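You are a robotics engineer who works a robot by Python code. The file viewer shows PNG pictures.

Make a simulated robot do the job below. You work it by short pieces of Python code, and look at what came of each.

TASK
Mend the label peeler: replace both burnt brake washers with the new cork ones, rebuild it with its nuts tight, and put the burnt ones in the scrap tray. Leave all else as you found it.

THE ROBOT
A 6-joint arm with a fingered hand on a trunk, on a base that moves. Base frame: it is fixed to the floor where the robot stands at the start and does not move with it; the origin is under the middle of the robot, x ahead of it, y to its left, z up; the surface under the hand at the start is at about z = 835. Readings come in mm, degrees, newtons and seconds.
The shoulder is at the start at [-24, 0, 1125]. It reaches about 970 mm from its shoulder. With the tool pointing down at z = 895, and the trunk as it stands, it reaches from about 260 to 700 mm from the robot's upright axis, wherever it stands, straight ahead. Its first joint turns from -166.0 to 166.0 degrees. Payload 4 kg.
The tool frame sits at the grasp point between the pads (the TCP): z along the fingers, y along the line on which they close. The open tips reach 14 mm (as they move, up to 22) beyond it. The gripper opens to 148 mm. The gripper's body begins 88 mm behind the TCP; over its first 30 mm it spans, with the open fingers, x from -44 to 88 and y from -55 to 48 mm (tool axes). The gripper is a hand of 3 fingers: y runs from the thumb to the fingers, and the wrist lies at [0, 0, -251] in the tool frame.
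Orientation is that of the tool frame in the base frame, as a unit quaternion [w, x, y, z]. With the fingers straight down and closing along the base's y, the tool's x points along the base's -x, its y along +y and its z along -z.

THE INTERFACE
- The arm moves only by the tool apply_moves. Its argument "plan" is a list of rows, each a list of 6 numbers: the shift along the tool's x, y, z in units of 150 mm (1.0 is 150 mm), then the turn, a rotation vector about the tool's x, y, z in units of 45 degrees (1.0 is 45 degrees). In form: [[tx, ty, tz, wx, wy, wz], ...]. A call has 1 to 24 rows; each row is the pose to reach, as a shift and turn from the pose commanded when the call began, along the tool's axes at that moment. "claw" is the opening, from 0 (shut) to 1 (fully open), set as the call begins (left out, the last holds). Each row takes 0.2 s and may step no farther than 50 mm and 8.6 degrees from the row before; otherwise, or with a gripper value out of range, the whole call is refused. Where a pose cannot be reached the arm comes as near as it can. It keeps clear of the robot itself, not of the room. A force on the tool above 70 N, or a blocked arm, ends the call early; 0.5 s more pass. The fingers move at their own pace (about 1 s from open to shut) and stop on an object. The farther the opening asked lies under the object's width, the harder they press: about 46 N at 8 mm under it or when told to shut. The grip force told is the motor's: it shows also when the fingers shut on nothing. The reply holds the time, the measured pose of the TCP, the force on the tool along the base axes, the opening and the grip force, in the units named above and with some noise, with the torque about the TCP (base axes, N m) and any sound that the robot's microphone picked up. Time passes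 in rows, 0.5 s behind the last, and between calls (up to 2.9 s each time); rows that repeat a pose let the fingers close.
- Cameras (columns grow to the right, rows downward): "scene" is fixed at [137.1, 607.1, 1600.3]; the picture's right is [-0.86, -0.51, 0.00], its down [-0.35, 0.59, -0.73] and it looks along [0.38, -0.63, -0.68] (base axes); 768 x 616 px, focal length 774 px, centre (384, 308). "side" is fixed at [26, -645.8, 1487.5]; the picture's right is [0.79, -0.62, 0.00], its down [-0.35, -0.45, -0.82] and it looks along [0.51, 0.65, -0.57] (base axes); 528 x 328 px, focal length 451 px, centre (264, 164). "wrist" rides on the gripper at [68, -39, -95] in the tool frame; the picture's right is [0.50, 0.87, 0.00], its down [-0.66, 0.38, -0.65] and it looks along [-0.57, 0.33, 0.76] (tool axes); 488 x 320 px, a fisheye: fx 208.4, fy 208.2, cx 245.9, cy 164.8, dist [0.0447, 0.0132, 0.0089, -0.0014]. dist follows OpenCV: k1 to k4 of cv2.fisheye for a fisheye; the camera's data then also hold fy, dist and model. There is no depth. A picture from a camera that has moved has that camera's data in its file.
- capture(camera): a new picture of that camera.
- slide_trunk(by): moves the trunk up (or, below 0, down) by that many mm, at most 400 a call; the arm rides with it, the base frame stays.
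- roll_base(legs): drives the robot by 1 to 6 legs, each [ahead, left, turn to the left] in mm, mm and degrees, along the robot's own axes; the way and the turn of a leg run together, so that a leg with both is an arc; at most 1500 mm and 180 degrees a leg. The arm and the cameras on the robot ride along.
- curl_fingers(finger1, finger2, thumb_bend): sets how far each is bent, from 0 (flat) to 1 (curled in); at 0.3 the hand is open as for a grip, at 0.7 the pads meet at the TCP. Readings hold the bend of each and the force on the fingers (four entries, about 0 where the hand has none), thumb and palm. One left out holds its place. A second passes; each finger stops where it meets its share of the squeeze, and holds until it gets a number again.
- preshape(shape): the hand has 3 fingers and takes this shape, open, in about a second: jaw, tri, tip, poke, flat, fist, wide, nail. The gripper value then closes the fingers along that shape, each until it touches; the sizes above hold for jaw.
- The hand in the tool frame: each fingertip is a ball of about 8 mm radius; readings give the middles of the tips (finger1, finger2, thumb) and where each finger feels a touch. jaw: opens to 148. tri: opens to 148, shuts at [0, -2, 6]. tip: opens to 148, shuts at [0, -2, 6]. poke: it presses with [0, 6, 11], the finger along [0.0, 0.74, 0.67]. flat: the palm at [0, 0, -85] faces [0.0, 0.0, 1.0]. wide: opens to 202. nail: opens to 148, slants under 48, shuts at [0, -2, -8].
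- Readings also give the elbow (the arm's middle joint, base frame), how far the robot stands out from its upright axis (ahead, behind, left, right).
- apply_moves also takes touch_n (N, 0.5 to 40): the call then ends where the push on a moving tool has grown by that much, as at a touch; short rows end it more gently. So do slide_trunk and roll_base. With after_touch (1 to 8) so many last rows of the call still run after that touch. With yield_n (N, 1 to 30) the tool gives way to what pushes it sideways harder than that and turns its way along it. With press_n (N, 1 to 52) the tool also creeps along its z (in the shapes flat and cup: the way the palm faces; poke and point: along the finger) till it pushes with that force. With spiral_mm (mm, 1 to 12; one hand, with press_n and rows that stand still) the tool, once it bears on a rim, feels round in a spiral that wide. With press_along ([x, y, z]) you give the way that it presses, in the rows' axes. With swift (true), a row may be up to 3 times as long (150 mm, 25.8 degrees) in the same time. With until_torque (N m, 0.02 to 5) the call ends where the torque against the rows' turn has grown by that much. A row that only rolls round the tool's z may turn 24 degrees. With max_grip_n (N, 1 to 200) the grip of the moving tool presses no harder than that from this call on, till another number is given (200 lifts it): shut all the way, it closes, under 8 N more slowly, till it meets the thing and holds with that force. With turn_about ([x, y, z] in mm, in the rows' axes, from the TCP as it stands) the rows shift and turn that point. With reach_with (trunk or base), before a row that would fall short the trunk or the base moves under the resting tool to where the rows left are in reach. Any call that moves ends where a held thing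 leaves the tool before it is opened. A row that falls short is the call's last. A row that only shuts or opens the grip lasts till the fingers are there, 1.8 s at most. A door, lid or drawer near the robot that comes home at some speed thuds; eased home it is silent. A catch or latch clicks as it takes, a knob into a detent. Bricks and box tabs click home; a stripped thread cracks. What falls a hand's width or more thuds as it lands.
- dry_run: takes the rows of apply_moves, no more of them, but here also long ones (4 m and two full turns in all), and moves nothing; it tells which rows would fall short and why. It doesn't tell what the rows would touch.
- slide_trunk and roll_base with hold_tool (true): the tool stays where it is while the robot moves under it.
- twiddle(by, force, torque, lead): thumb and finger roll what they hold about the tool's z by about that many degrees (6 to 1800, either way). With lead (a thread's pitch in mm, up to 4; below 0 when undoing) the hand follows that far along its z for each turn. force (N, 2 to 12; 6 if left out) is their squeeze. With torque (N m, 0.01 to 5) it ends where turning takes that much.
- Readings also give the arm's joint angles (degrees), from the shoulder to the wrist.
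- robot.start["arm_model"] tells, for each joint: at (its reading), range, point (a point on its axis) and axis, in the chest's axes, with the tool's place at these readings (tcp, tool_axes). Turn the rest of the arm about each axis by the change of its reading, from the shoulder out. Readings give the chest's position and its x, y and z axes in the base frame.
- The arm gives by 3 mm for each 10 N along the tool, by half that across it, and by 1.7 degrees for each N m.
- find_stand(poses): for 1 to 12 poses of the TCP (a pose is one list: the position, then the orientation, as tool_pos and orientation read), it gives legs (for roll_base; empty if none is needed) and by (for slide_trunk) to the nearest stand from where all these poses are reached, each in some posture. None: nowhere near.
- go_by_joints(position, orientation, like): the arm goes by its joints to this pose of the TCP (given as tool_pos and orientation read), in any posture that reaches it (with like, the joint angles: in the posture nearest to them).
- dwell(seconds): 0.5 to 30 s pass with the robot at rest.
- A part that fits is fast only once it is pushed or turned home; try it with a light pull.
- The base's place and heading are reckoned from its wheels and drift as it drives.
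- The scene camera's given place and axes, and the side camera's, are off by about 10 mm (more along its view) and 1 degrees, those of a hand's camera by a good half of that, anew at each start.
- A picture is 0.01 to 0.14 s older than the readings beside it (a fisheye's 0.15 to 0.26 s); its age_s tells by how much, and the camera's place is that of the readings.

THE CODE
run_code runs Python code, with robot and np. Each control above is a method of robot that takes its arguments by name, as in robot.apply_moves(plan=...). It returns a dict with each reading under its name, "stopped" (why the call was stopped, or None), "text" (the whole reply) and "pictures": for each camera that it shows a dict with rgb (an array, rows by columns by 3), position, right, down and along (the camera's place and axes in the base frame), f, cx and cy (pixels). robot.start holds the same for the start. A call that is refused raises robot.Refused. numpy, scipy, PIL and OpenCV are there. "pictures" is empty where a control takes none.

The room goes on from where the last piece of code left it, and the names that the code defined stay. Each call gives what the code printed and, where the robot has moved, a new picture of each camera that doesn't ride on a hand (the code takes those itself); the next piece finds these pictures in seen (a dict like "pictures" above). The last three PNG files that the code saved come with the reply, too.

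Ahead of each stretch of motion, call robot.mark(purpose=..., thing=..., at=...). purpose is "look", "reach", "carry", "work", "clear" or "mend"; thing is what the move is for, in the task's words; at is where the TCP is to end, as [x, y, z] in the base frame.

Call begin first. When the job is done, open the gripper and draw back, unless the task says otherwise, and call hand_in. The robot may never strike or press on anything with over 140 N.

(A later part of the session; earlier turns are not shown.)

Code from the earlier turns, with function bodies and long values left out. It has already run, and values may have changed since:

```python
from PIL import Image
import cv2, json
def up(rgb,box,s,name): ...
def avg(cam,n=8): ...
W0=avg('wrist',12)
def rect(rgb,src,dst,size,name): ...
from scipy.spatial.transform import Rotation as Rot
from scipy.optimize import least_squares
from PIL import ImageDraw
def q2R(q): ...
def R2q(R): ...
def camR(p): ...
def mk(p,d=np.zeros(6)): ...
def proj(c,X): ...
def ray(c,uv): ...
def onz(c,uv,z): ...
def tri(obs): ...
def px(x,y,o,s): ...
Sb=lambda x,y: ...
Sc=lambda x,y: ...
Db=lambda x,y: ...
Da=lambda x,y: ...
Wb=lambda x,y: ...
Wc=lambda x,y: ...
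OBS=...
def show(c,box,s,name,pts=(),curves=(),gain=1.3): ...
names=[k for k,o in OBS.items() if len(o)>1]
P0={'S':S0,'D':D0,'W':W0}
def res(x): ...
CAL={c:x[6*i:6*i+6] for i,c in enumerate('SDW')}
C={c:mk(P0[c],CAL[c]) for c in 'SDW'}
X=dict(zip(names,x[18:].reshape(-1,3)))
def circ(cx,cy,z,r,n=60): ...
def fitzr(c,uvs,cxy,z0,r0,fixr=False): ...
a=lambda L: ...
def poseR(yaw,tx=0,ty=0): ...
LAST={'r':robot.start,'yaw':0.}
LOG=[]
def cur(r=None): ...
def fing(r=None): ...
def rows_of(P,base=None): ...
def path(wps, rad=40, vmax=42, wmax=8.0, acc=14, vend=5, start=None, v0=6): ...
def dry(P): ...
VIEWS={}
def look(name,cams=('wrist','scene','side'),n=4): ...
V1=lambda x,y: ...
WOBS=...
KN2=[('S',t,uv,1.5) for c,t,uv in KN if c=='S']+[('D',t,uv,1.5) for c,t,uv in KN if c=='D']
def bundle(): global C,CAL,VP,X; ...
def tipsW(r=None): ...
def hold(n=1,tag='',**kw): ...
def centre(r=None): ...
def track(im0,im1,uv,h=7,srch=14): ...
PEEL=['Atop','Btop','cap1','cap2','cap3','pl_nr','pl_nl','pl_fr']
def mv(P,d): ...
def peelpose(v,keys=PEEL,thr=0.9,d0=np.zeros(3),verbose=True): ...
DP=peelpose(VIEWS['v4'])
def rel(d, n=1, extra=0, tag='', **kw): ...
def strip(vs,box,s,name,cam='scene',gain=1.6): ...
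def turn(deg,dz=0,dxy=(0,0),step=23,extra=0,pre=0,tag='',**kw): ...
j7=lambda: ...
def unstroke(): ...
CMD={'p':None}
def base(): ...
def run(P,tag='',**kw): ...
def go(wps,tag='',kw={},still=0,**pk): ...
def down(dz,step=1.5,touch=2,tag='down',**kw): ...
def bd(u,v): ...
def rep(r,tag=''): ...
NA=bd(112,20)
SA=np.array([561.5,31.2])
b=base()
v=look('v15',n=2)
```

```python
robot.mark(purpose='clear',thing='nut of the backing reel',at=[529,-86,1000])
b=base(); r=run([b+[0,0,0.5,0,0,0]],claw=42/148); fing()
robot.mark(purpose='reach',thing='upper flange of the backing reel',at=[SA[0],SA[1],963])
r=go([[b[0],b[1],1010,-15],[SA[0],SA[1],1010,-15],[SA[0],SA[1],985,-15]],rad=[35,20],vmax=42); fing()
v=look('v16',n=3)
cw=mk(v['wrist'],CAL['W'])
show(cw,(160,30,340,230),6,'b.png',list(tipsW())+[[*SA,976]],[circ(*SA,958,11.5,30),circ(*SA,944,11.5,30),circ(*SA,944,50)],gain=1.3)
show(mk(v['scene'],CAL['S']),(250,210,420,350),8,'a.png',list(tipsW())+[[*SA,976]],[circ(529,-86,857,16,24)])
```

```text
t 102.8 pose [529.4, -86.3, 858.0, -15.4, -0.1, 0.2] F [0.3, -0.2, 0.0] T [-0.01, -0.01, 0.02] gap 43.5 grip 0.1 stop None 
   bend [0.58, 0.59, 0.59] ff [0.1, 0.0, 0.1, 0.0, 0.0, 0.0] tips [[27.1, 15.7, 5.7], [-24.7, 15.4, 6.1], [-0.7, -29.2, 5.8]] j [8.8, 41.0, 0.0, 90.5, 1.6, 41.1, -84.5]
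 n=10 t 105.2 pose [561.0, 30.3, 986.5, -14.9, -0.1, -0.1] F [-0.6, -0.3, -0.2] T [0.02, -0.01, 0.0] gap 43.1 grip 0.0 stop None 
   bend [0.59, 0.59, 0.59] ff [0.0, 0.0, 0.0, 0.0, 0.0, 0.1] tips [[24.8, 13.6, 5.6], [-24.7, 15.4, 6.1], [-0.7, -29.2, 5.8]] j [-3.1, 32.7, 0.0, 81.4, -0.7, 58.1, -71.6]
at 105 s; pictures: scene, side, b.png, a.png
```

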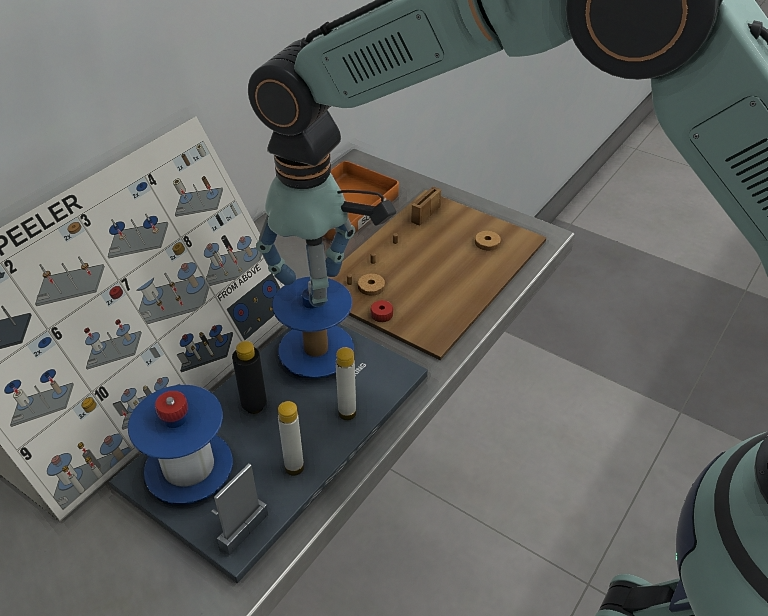

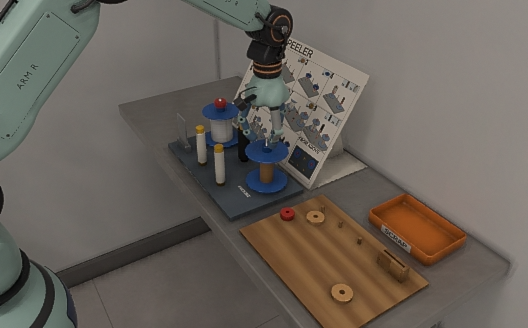

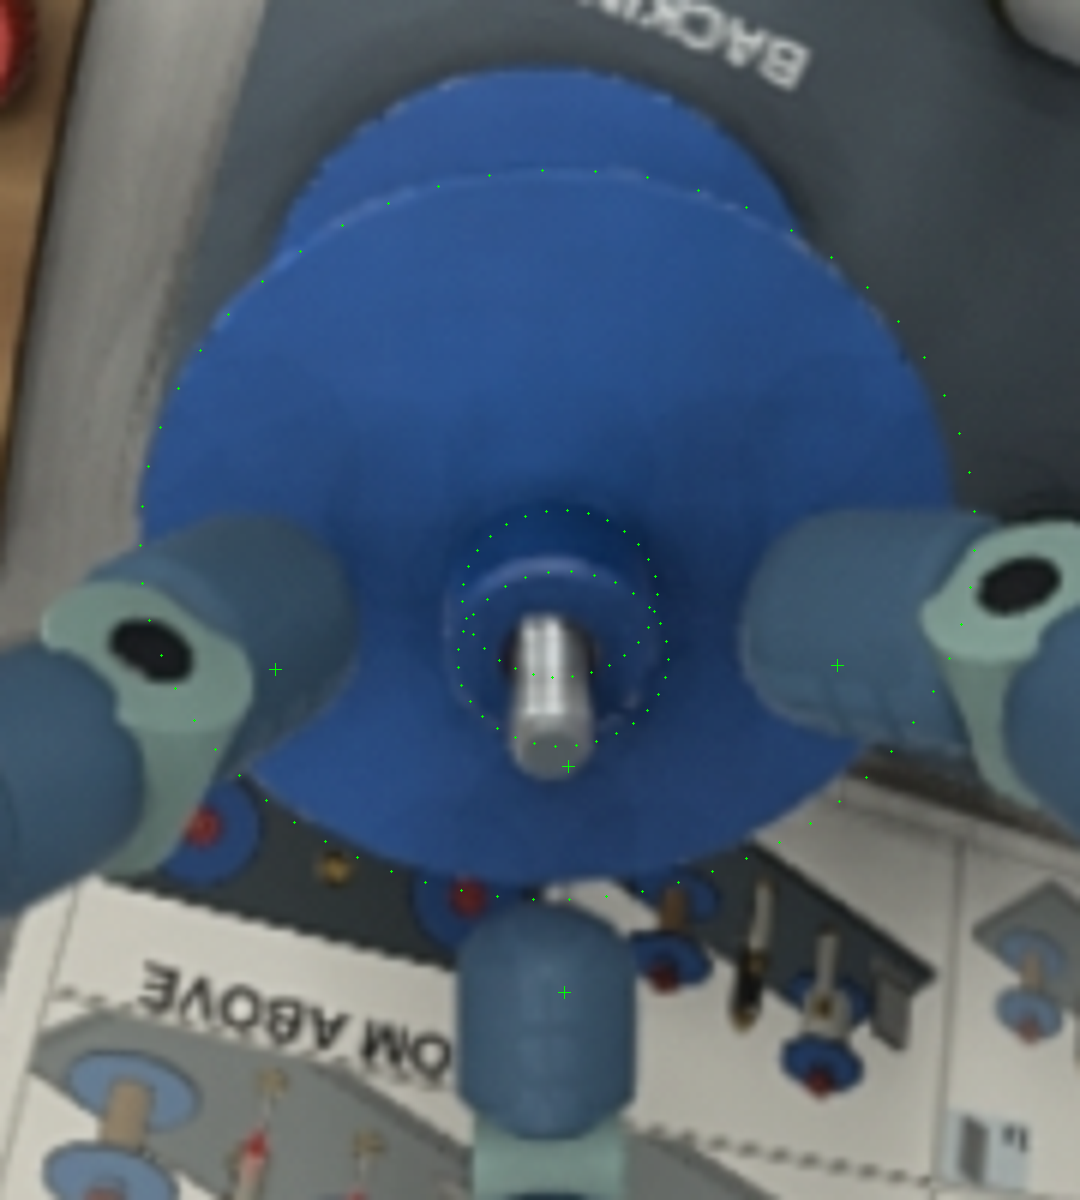

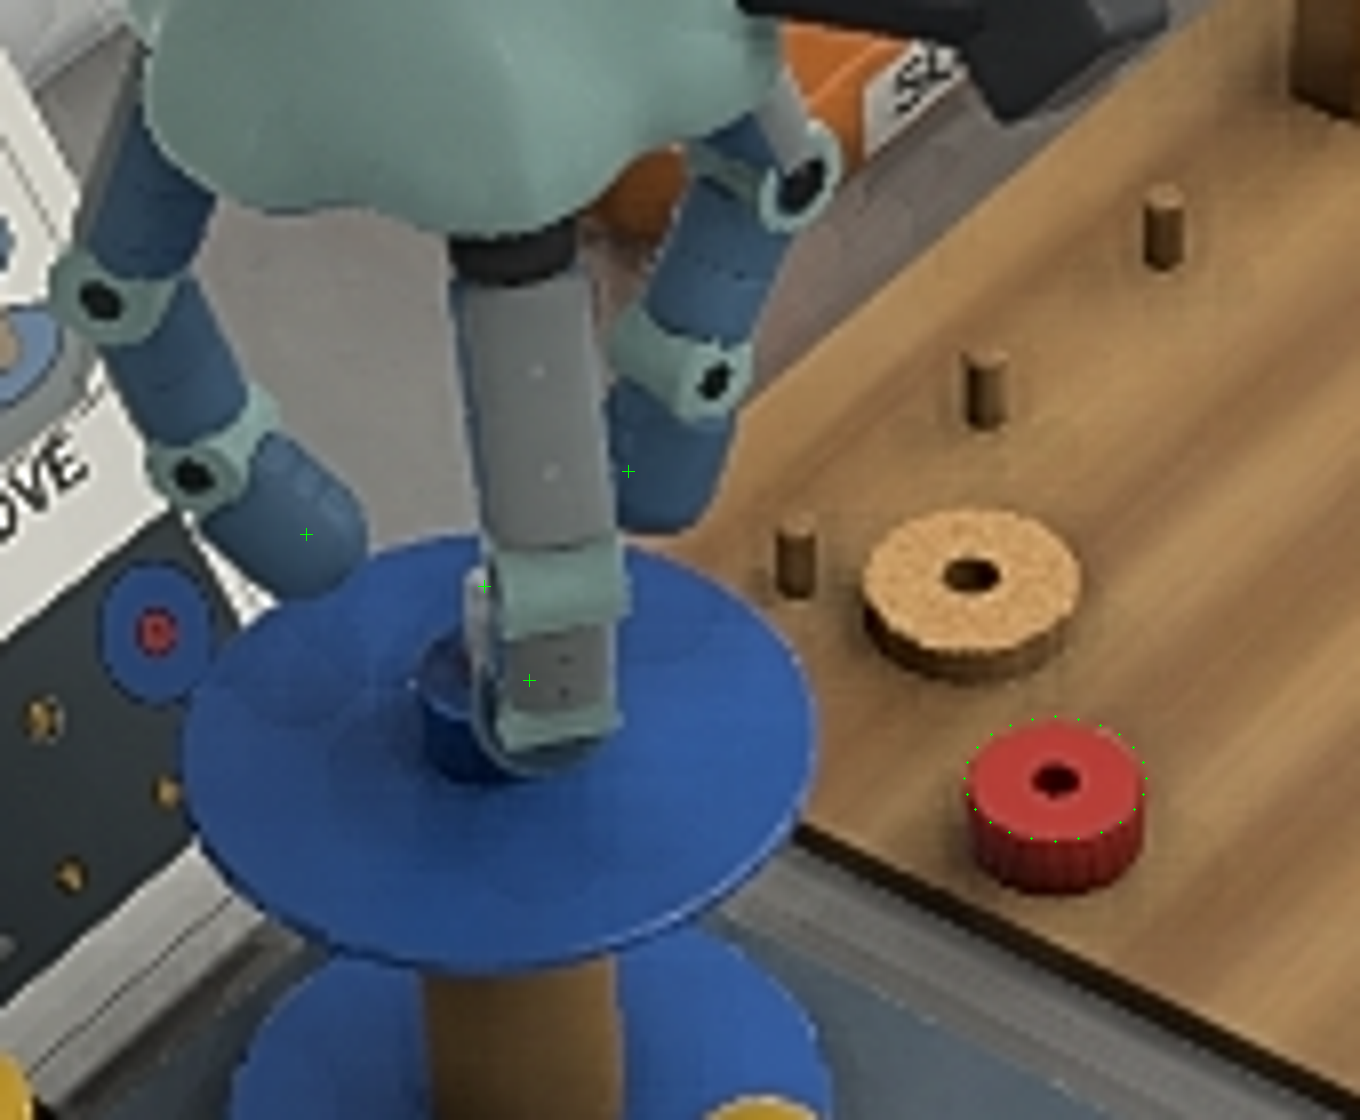

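```python
vs=['v4','v5','v6','v7','v8','v10','v11','v12','v13','v16']
guess={'v4':px(744,748,(140,20),6),'v5':px(552,672,(140,40),5),'v6':px(544,685,(140,40),5),'v7':px(563,716,(170,70),7),'v8':px(562,741,(170,70),7),'v10':px(565,734,(170,70),7),'v11':px(577,740,(170,70),7),'v12':px(571,716,(170,70),7),'v13':px(566,708,(170,70),7),'v16':px(551,755,(160,30),6)}
o=Image.new('RGB',(5*300,2*300))
for i,k in enumerate(vs):
    u=guess[k]; im=cv2.getRectSubPix(VIEWS[k]['wrist']['rgb'],(25,25),(u[0]-.5,u[1]-.5))
    im=Image.fromarray(np.clip(im*1.6,0,255).astype(np.uint8)).resize((300,300),Image.BICUBIC); d=ImageDraw.Draw(im); d.line([140,150,160,150],fill=(0,255,0)); d.line([150,140,150,160],fill=(0,255,0)); d.text((5,5),k)
    o.paste(im,(i%5*300,i//5*300))
o.save('a.png')
o=Image.new('RGB',(2*976,2*640))
for i,k in enumerate(['v8','v11','v12','v16']):
    c=mk(VIEWS[k]['wrist'],CAL['W']); o.paste(show(c,(0,0,488,320),2,None,[mv(X[n],DP) if n in PEEL else X[n] for n in X],gain=1.2),(i%2*976,i//2*640))
o.save('b.png')
```

```text
at 105 s; pictures: a.png, b.png
```

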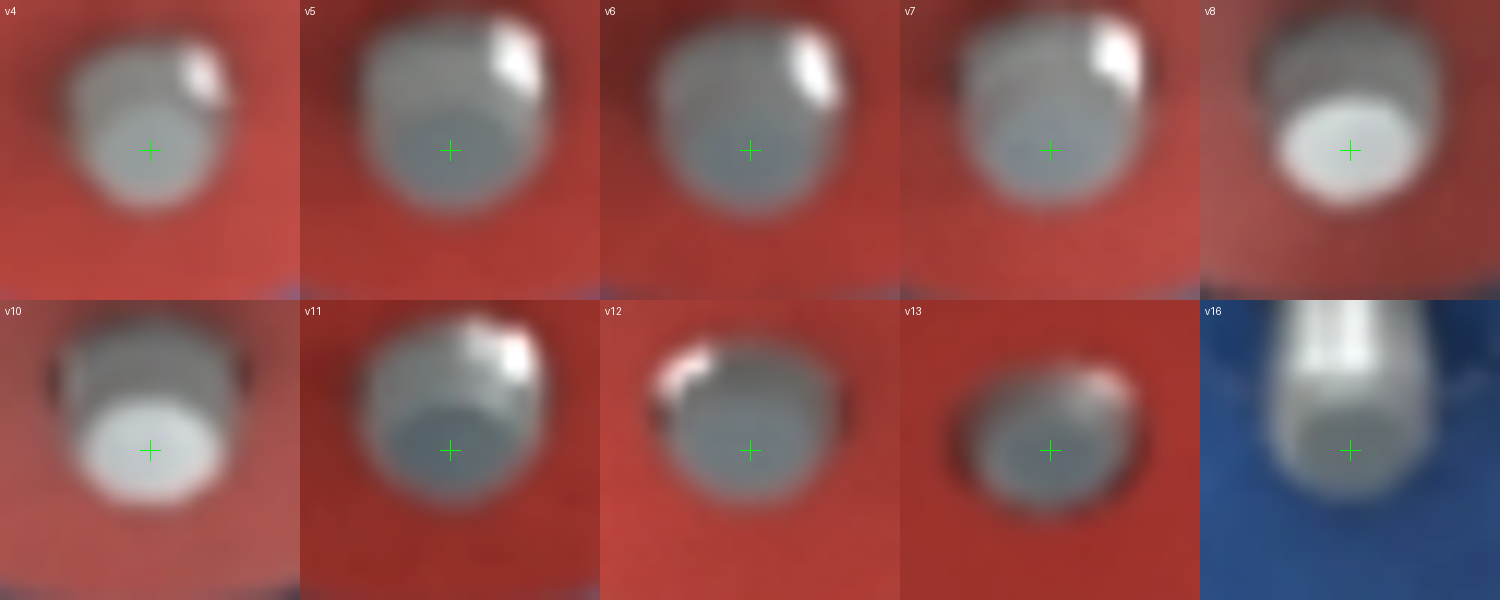

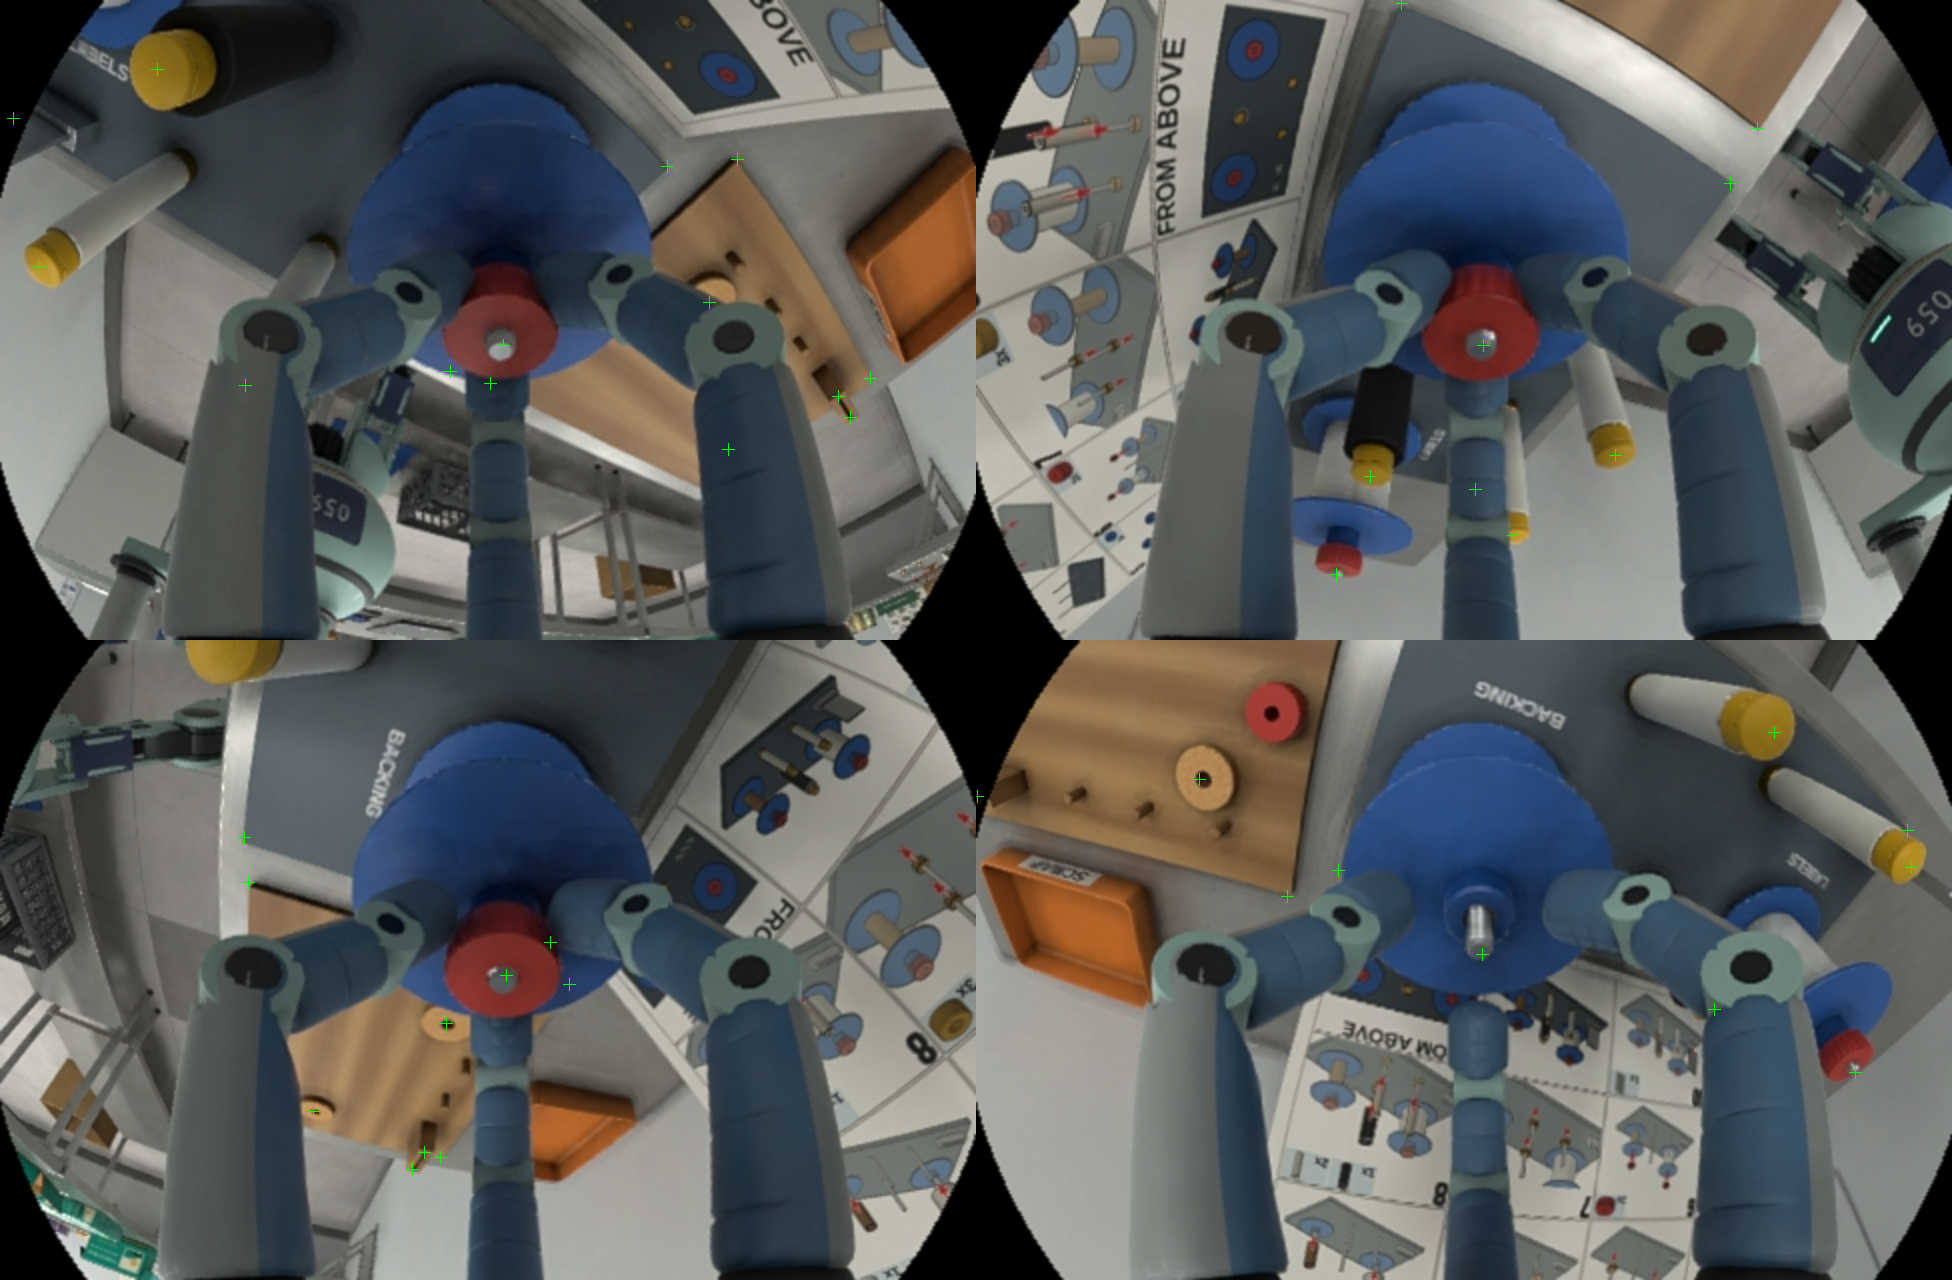

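```python
h=lambda x,y:(x/2,y/2)
WOBS2={k:{'Aface':guess[k]} for k in vs}
WOBS2['v12']['Aface']=(guess['v12'][0],guess['v12'][1]-.4); WOBS2['v16']['Aface']=(guess['v16'][0],guess['v16'][1]-.5)
WOBS2['v8'].update(cap3=h(162,71),cap2=h(42,268),bd_fl=h(736,160),pl_fr=h(668,167))
WOBS2['v11'].update(bd_nl=h(783,127),pl_nr=h(756,184),cap1=h(640,456),cap3=h(395,476),Btop=h(362,574))
WOBS2['v12'].update(cork1=px(378,857,(170,70),7),cork2=h(318,471),bd_nl=h(251,243),pl_nr=h(245,202))
WOBS2['v16'].update(cork1=h(227,139),bd_fl=h(315,254),cap1=h(796,91),cap2=h(932,225),Btop=h(878,429))
TR=[]
for c,cam in (('S','scene'),('D','side')):
    for k in PEEL:
        if c in OBS[k]:
            u0=np.array(OBS[k][c]); u,q=track(P0[c]['rgb'],VIEWS['v4'][cam]['rgb'],u0,h=7 if c=='S' else 4)
            if q>0.9: TR.append((c,k,u))
def bundle2():
    global CAL,C,X,VP,DP
    allv=list(WOBS)+list(WOBS2); nv=len(allv); X0=np.array([X[k] for k in names])
    def res(x):
        Cs={c:mk(P0[c],x[6*i:6*i+6]) for i,c in enumerate('SD')}; XX=dict(zip(names,x[21+6*nv:].reshape(-1,3))); r=[]; dp=x[18:21]
        Rz=Rot.from_euler('z',dp[2],degrees=True).as_matrix(); X2={k:(Rz@(p-XX['Atop'])+XX['Atop']+[dp[0],dp[1],0] if k in PEEL else p) for k,p in XX.items()}; X2['Aface']=X2['Atop']+[0,0,1.3]
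        for k in names:
            for c,uv in OBS[k].items():
                if c!='W': r+=list((proj(Cs[c],XX[k])[0]-uv)/(0.4 if k[:2] not in('ch','pl') else 1))
        for c,k,uv in TR: r+=list((proj(Cs[c],X2[k])[0]-uv)/(0.4 if k[:2]!='pl' else 1))
        for i,vn in enumerate(allv):
            d=x[21+6*i:27+6*i]; cw=mk(VIEWS[vn]['wrist'],x[12:18]+d); r+=list(d/[.7,.7,.7,.12,.12,.12])
            for k,uv in (WOBS.get(vn) or WOBS2[vn]).items(): r+=list((proj(cw,(XX if vn in WOBS else X2)[k])[0]-uv)/(0.5 if k[:2] not in('ch','pl') else 1))
        for c,T,uv,s in KN2: r+=list((proj(Cs[c],T)[0]-uv)/2.5)
        r+=list(x[0:6]/[7,7,14,.8,.8,.8])+list(x[6:12]/[7,7,14,.8,.8,.8])+list(x[12:18]/[4,4,7,.5,.5,.5])
        for a,b in (('bd_nl','bd_fl'),('bd_nl','bd_fr'),('cork1','cork2'),('Atop','Btop'),('cap1','cap2'),('cap1','cap3'),('pl_nr','pl_fr'),('pl_nr','pl_nl'),('ch_tr','ch_tl')): r.append((XX[a][2]-XX[b][2])/.2)
        r+=list((X2['Atop'][:2]-[561.7,31.2])/.5)
        return np.array(r)
    sol=least_squares(res,np.r_[CAL['S'],CAL['D'],CAL['W'],DP,np.zeros(6*nv),X0.ravel()],loss='soft_l1'); x=sol.x
    CAL={c:x[6*i:6*i+6] for i,c in enumerate('SDW')}; C={c:mk(P0[c],CAL[c]) for c in 'SDW'}; X=dict(zip(names,x[21+6*nv:].reshape(-1,3))); DP=x[18:21]
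    VP={vn:x[21+6*i:27+6*i] for i,vn in enumerate(allv)}
    sd=np.sqrt(np.diag(np.linalg.inv(sol.jac.T@sol.jac)))
    np.set_printoptions(suppress=True)
    print(x[:18].reshape(3,6).round(2),DP.round(2),sol.cost,'sdW',sd[12:18].round(2))
    for j,k in enumerate(names): print(k,(mv(X[k],DP) if k in PEEL else X[k]).round(1),sd[21+6*nv+3*j:][:3].round(1))
    for k in VP: print(k,VP[k].round(2))
bundle2()
# wrist camera in the tool frame
r0=robot.start; Rt=q2R(r0['orientation']); cw=mk(W0,CAL['W'])
CT=dict(cw); CT['R']=Rt.T@cw['R']; CT['t']=Rt.T@(cw['t']-np.array(r0['tool_pos'])); print(CT['t'],CT['R'].T.round(3))
print('axis px',proj(CT,[[0,0,z] for z in (-10,0,10,20,40,80)]).round(1))
```

```text
[[  9.94   2.7   -0.79   0.13   0.67   0.68]
 [  0.31  -8.03 -19.08   0.22  -0.03  -0.47]
 [ -2.93  -2.4    9.01   0.38  -0.27   0.06]] [-1.71 -7.35 -0.97] 47.265596120088055 sdW [0.46 1.34 1.4  0.11 0.15 0.19]
Atop [561.6  30.2 976.1] [0.5 0.4 1.9]
Btop [585.1 259.2 976.1] [1.2 1.3 2. ]
cork1 [ 573.3 -131.3  850.5] [0.8 0.8 2.2]
cork2 [ 468.7 -313.4  850.5] [1.3 1.2 2.2]
bd_nl [421.  -55.4 840.1] [0.7 0.8 2.2]
bd_fl [649.2 -75.4 840.1] [0.8 0.8 2.2]
bd_fr [ 621.8 -393.2  840.1] [1.8 1.6 2.2]
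cap1 [473.2  94.7 956.8] [0.7 0.7 1.9]
cap2 [483.5 193.6 956.9] [1.  1.  1.9]
cap3 [578.7 143.7 956.6] [0.8 0.9 2. ]
pl_nr [422.4 -20.  847.5] [0.9 0.9 2.3]
pl_fr [618.8 -41.  847.5] [1.  1.  2.3]
pl_nl [458.  337.3 847.4] [1.7 1.7 2.3]
ch_tr [ 786.1  -53.9 1099.7] [2.  1.7 2.3]
ch_tl [ 823.3  364.3 1099.7] [6.8 8.6 2.3]
slot1 [ 590.1 -305.4  875.5] [1.5 1.2 2.4]
slot2 [ 584.7 -356.4  876.6] [1.7 1.4 2.5]
v0 [ 0.33  0.21  0.16 -0.03  0.05  0.18]
v1 [-0.12  0.97  0.12 -0.05  0.1  -0.57]
v2 [-0.69 -0.04  0.48  0.05 -0.02 -0.01]
v4 [ 0.42 -0.18 -0.05  0.01  0.02  0.  ]
v5 [-0.15 -0.18  0.01  0.01 -0.01  0.  ]
v6 [ 0.58 -0.25  0.01  0.01  0.02 -0.  ]
v7 [ 0.84 -1.54  0.01  0.04  0.03 -0.  ]
v8 [-0.3   0.2  -0.26  0.03  0.03 -0.03]
v10 [-0.49 -0.89  0.03  0.03 -0.02  0.  ]
v11 [-0.17  0.18  0.47 -0.03 -0.19  0.09]
v12 [ 0.33 -0.51 -0.23  0.   -0.08 -0.01]
v13 [-0.16  0.41 -0.01 -0.02 -0.01  0.  ]
v16 [-0.26  2.35 -0.83 -0.03 -0.02  0.  ]
[ 61.78918285 -40.18627519 -86.50862618] [[ 0.495  0.869  0.004]
 [-0.66   0.38  -0.648]
 [-0.564  0.318  0.762]]
axis px [[255.  177.6]
 [254.4 164.8]
 [254.  153.7]
 [253.5 144. ]
 [252.8 127.7]
 [251.7 104.5]]
at 105 s; pictures: none, as the robot has not moved
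```

```python
ts=[];Rs=[]
for k,v in VIEWS.items():
    Rt=q2R(v['r']['orientation']); t=Rt.T@(np.array(v['wrist']['position'])-v['r']['tool_pos']); Rc=Rt.T@camR(v['wrist'])
    print(k,t.round(1),end=' | ')
    if k!='v3': ts.append(t); Rs.append(Rc)
tn=np.median(ts,0); Rn=Rot.from_matrix(Rs).mean().as_matrix(); print('\n',tn,Rn.T.round(4))
NOM={**{k:W0[k] for k in('f','fy','cx','cy','dist','model')},'position':tn,'right':Rn[:,0],'down':Rn[:,1],'along':Rn[:,2]}
CT=mk(NOM,CAL['W']); print(CT['t'])
print('axis px',proj(CT,[[0,0,z] for z in (-10,0,10,20,40,80)]).round(1))
# held nut: hole centre on top face
for k,uv in (('v14',px(573,677,(170,70),7)),('v15',(757/3,500/3))):
    print(k,[onz(CT,[uv],z)[0].round(1) for z in (-2,0,1,2)])
```

```text
v0 [ 66.8 -39.7 -94.9] | v1 [ 66.5 -37.  -95.3] | v2 [ 68.7 -38.  -97.3] | v3 [ 68.5 -39.5 -95.5] | v4 [ 67.1 -38.3 -96.4] | v5 [ 68.6 -39.4 -95.1] | v6 [ 68.7 -37.9 -93. ] | v7 [ 67.7 -39.4 -95.6] | v8 [ 68.6 -38.3 -95. ] | v9 [ 68.9 -38.3 -95.4] | v10 [ 66.4 -38.2 -95.6] | v11 [ 69.2 -38.2 -95.3] | v12 [ 65.1 -40.2 -94.2] | v13 [ 69.5 -39.7 -95.6] | v14 [ 68.5 -38.7 -94.9] | v15 [ 67.3 -40.4 -95.7] | v16 [ 69.9 -40.5 -93.6] | 
 [ 68.50795168 -38.49323382 -95.28317167] [[ 0.5001  0.866  -0.0002]
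 [-0.6553  0.3783 -0.6538]
 [-0.5661  0.3271  0.7567]]
[ 63.51401765 -38.98971662 -86.89256036]
axis px [[250.8 178. ]
 [250.5 165.4]
 [250.2 154.3]
 [250.  144.5]
 [249.6 128.3]
 [249.1 105. ]]
v14 [array([ 1. ,  0.2, -2. ]), array([-0.5,  1.2,  0. ]), array([-1.2,  1.6,  1. ]), array([-1.9,  2.1,  2. ])]
v15 [array([ 1.2,  0.4, -2. ]), array([-0.3,  1.4,  0. ]), array([-1. ,  1.8,  1. ]), array([-1.8,  2.3,  2. ])]
at 105 s; pictures: none, as the robot has not moved
```

```python
NOM['position']=np.array([68.1,-38.9,-95.2]); CT=mk(NOM,CAL['W'])
def wcam(v,pose=None):
    p=cur(v['r']) if pose is None else np.array(pose); R=poseR(*p[3:]); c=dict(CT); c['R']=R@CT['R']; c['t']=p[:3]+R@CT['t']; c['rgb']=v['wrist']['rgb']; return c
b=base()
r=run([b-[0,0,d,0,0,0] for d in (5,12,17,19.5,21,22.5,24,25.5,27,28.5)],'down',touch_n=2,claw=30/148); fing(); print(centre())
v=look('v17',n=2)
show(wcam(v),(170,70,330,230),7,'b.png',list(tipsW())+[[*SA,977.5]],[circ(*SA,958,11.5,30),circ(*SA,944,11.5,30)],gain=1.3)
show(mk(v['scene'],CAL['S']),(270,250,360,340),11,'a.png',list(tipsW())+[[*SA,976]])
```

```text
down t 107.9 pose [559.7, 32.4, 960.4, -14.9, -0.1, -0.2] F [0.2, 0.2, 0.8] T [-0.01, 0.01, -0.01] gap 31.0 grip 0.0 stop stopped in row 10: the force on the tool changed by as much as was asked; the commanded pose now lies on the row's line, as far along as the tool got {'stopped in row 10': "the force on the tool changed by as much as was asked; the commanded pose now lies on the row's line, as far along as the tool got"}
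   bend [0.62, 0.62, 0.62] ff [0.0, 0.1, 0.0, 0.0, 0.4, 0.0] tips [[19.9, 11.8, 6.3], [-20.4, 11.8, 5.0], [0.0, -22.7, 5.9]] j [-3.2, 34.5, 0.0, 82.7, -0.7, 55.0, -71.5]
[560.07  32.74 954.67  23.13]
at 108 s; pictures: scene, side, b.png, a.png
```

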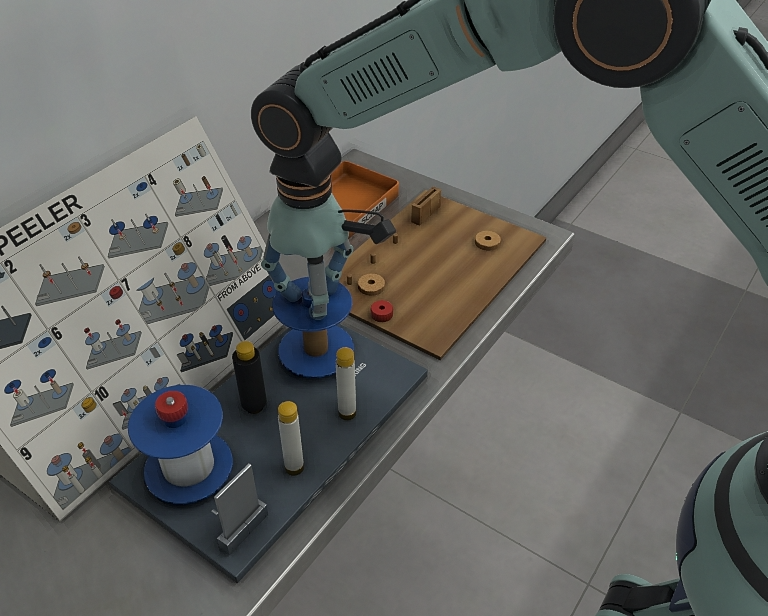

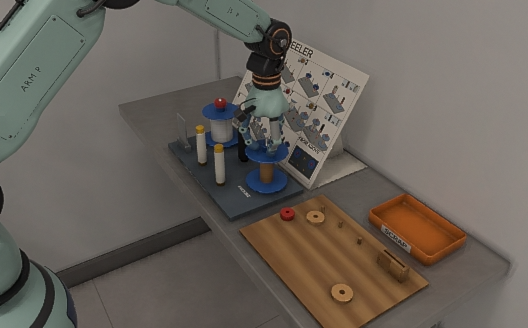

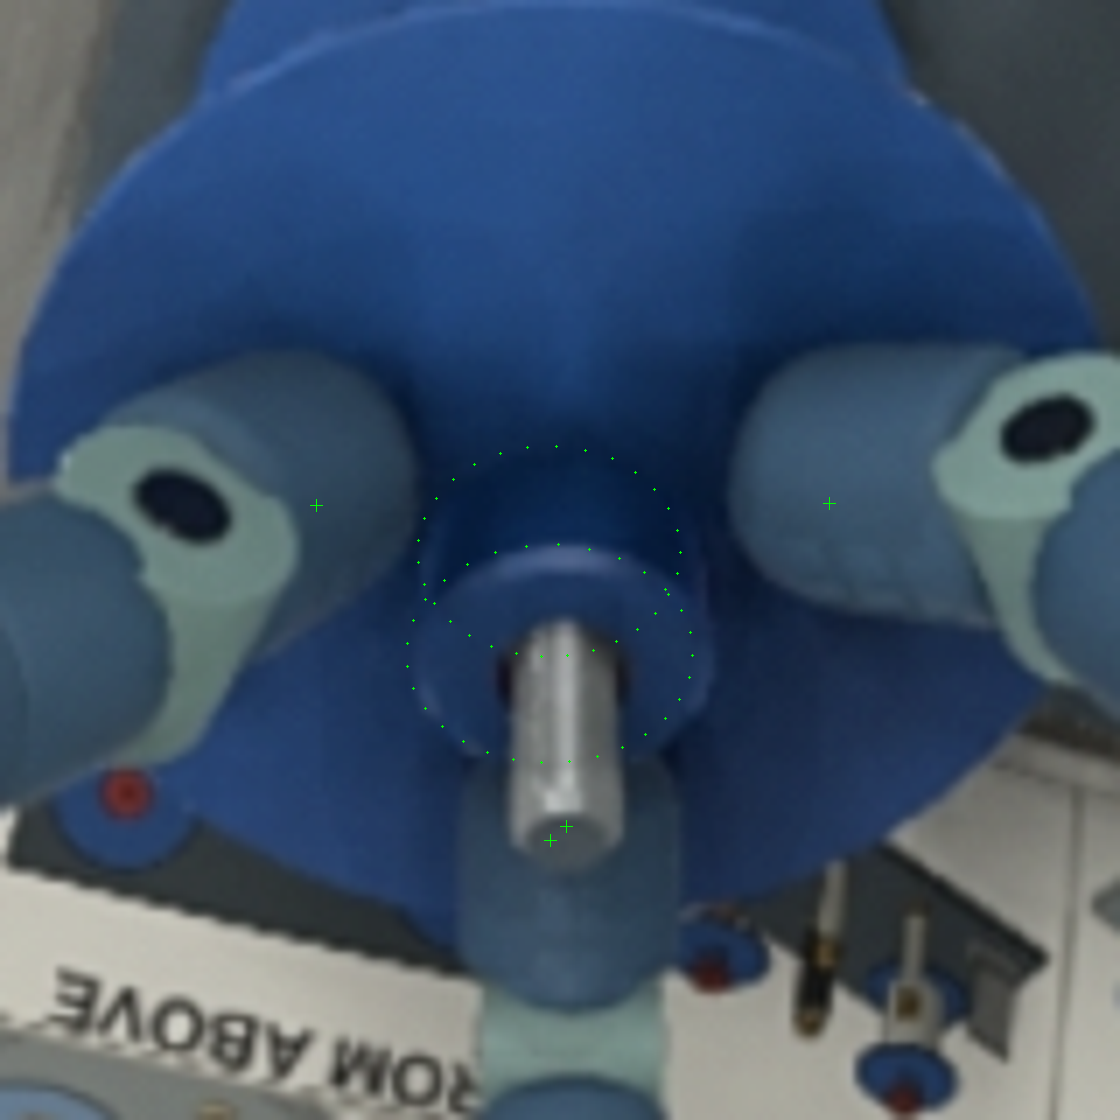

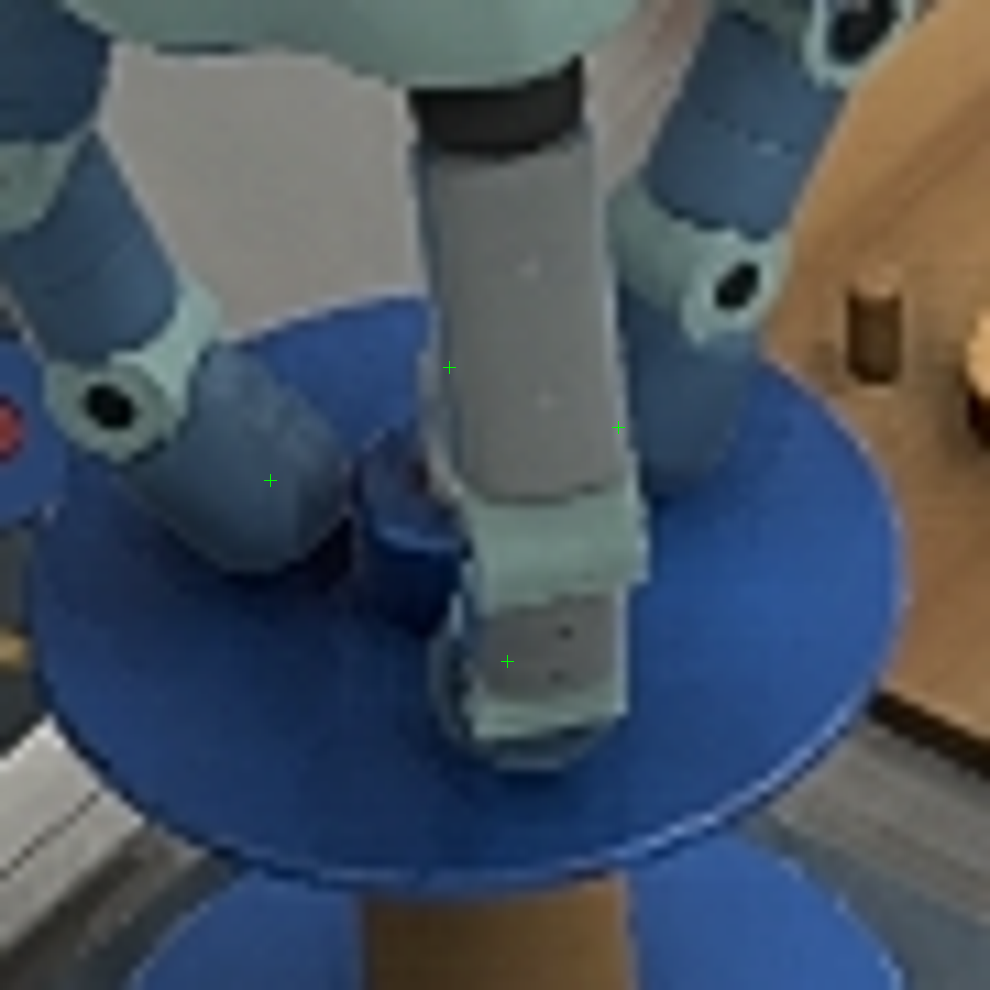

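```python
r=rel([0,0,0.3],n=1,extra=3,claw=12/148,max_grip_n=7); fing(); print(centre())
CMD['p']=np.r_[SA,960.3,-15,0,0]
ff=r['finger forces']
if min(ff[0],ff[1],ff[4])>2:
    robot.mark(purpose='carry',thing='upper flange of the backing reel',at=[*bd(38,42),861])
    b=base(); r=run([b+[0,0,d,0,0,0] for d in (2,7,15,26,38,48,54)],'lift'); fing()
v=look('v18',n=2)
show(wcam(v),(130,20,370,260),5,'b.png',list(tipsW())+[[*SA,977.5]],gain=1.3)
show(mk(v['scene'],CAL['S']),(250,190,390,360),7,'a.png',list(tipsW())+[[*SA,976]])
```

```text
t 109.4 pose [559.7, 31.0, 960.9, -14.9, -0.1, -0.2] F [-0.5, 0.0, 0.2] T [-0.01, 0.04, 0.01] gap 16.4 grip 4.8 stop None {'mean force': [-0.59, 0.16, 0.35]}
   bend [0.68, 0.66, 0.66] ff [2.5, 2.9, 0.1, 0.1, 2.9, 0.1] tips [[11.0, 6.5, 5.3], [-14.5, 7.6, 5.1], [0.1, -13.9, 4.9]] j [-3.3, 34.5, 0.0, 82.7, -0.7, 55.1, -71.4]
[561.78  30.8  955.8   14.41]
lift t 111.2 pose [561.9, 33.1, 1015.0, -14.9, -0.1, -0.2] F [-0.2, -0.3, -1.0] T [0.0, -0.03, 0.0] gap 15.8 grip 4.8 stop None 
   bend [0.69, 0.66, 0.66] ff [3.1, 4.3, 0.0, 0.0, 3.5, 0.0] tips [[10.6, 5.2, 4.2], [-14.5, 7.6, 5.1], [-0.8, -13.1, 4.9]] j [-3.4, 31.0, 0.0, 79.6, -0.7, 61.6, -71.4]
at 111 s; pictures: scene, side, b.png, a.png
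```

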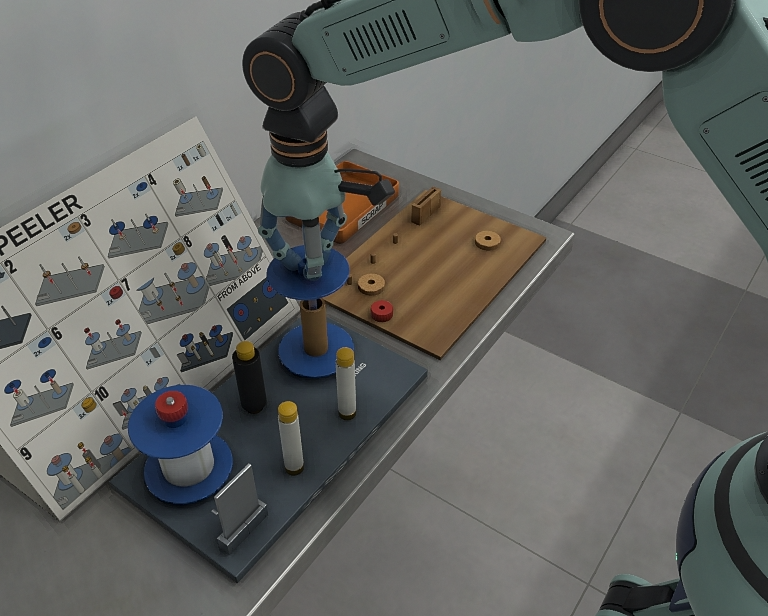

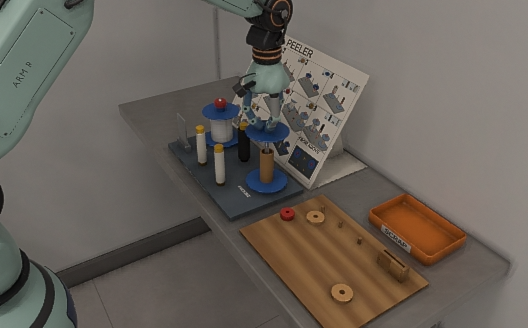

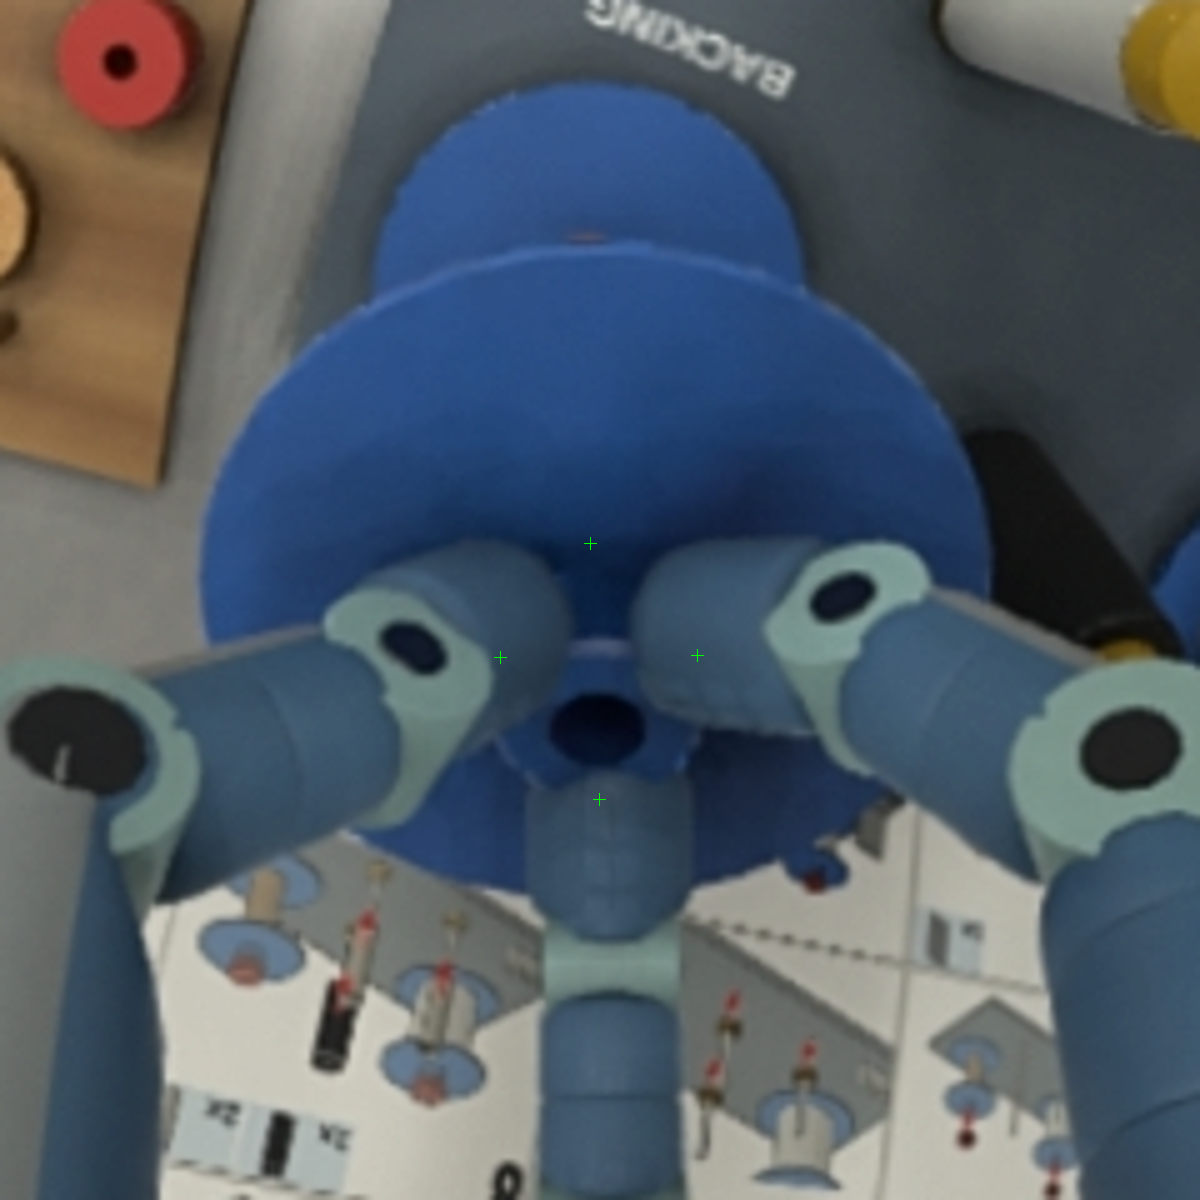

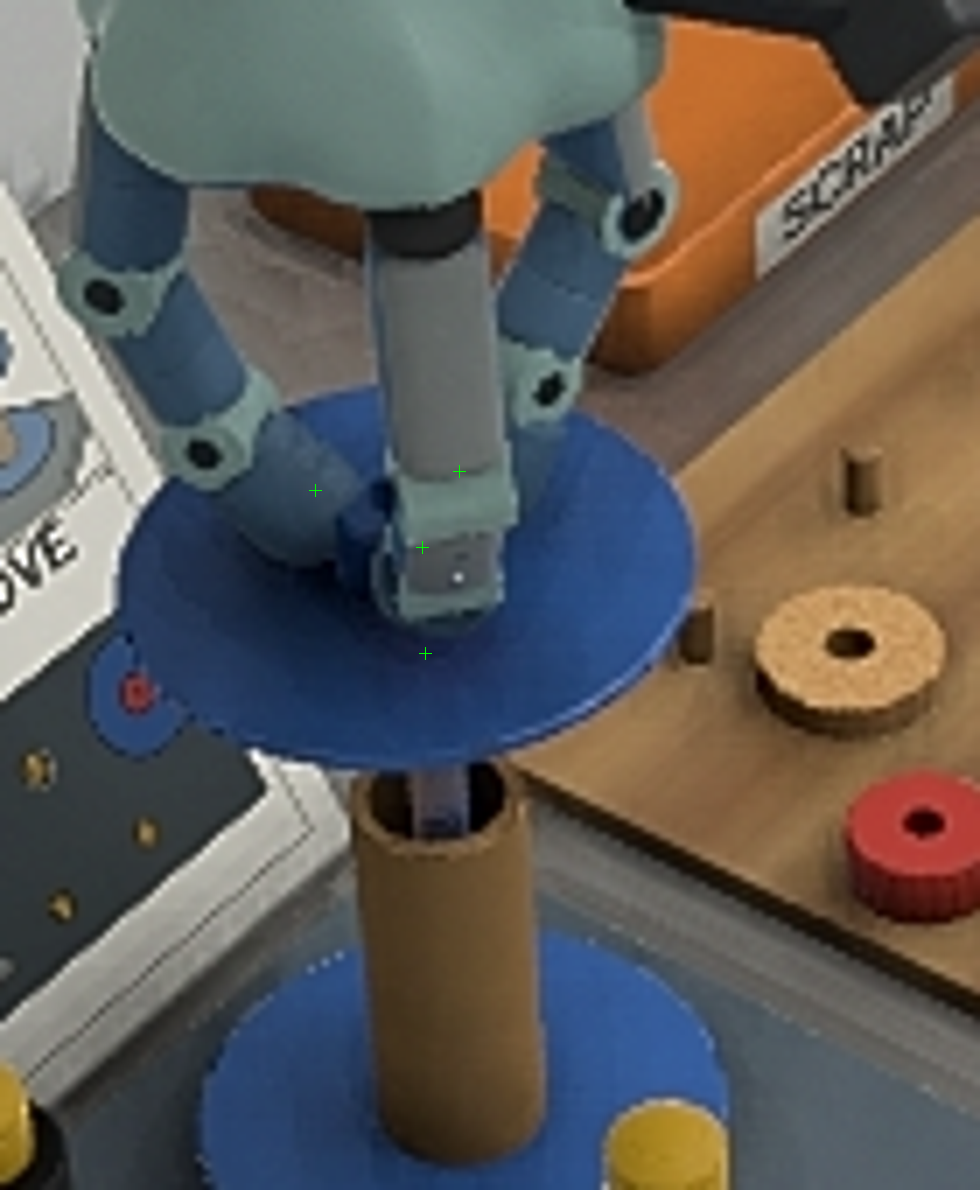

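```python
FA1=bd(35,44)
r=go([[FA1[0],FA1[1],1012,-15],[FA1[0],FA1[1],868,-15]],rad=[60],vmax=38); fing()
r=down(14); fing()
v=look('v19',n=2)
show(wcam(v),(100,0,400,280),4,'b.png',list(tipsW()),[circ(*cur()[:2],845,50)],gain=1.3)
```

```text
n=11 t 113.7 pose [452.4, -102.2, 866.9, -14.9, -0.1, -0.1] F [-0.2, 0.4, -1.2] T [0.01, 0.04, -0.01] gap 15.2 grip 5.0 stop None 
   bend [0.69, 0.66, 0.66] ff [2.6, 4.2, 0.0, 0.0, 3.0, 0.1] tips [[11.1, 5.6, 4.7], [-14.5, 7.6, 5.1], [0.1, -14.5, 5.4]] j [12.1, 32.4, 0.0, 107.7, 2.8, 32.3, -89.5]
down t 115.6 pose [453.1, -102.2, 862.7, -14.9, -0.1, -0.2] F [-0.7, -0.8, 1.2] T [0.05, 0.01, -0.03] gap 15.6 grip 5.8 stop stopped in row 7: the force on the tool changed by as much as was asked; the commanded pose now lies on the row's line, as far along as the tool got {'stopped in row 7': "the force on the tool changed by as much as was asked; the commanded pose now lies on the row's line, as far along as the tool got"}
   bend [0.69, 0.66, 0.66] ff [3.3, 4.8, 0.0, 0.0, 3.7, 0.1] tips [[11.1, 5.6, 4.7], [-12.4, 7.3, 5.3], [0.1, -14.5, 5.4]] j [12.1, 33.0, 0.0, 107.6, 2.8, 31.8, -89.5]
at 116 s; pictures: scene, side, b.png
```

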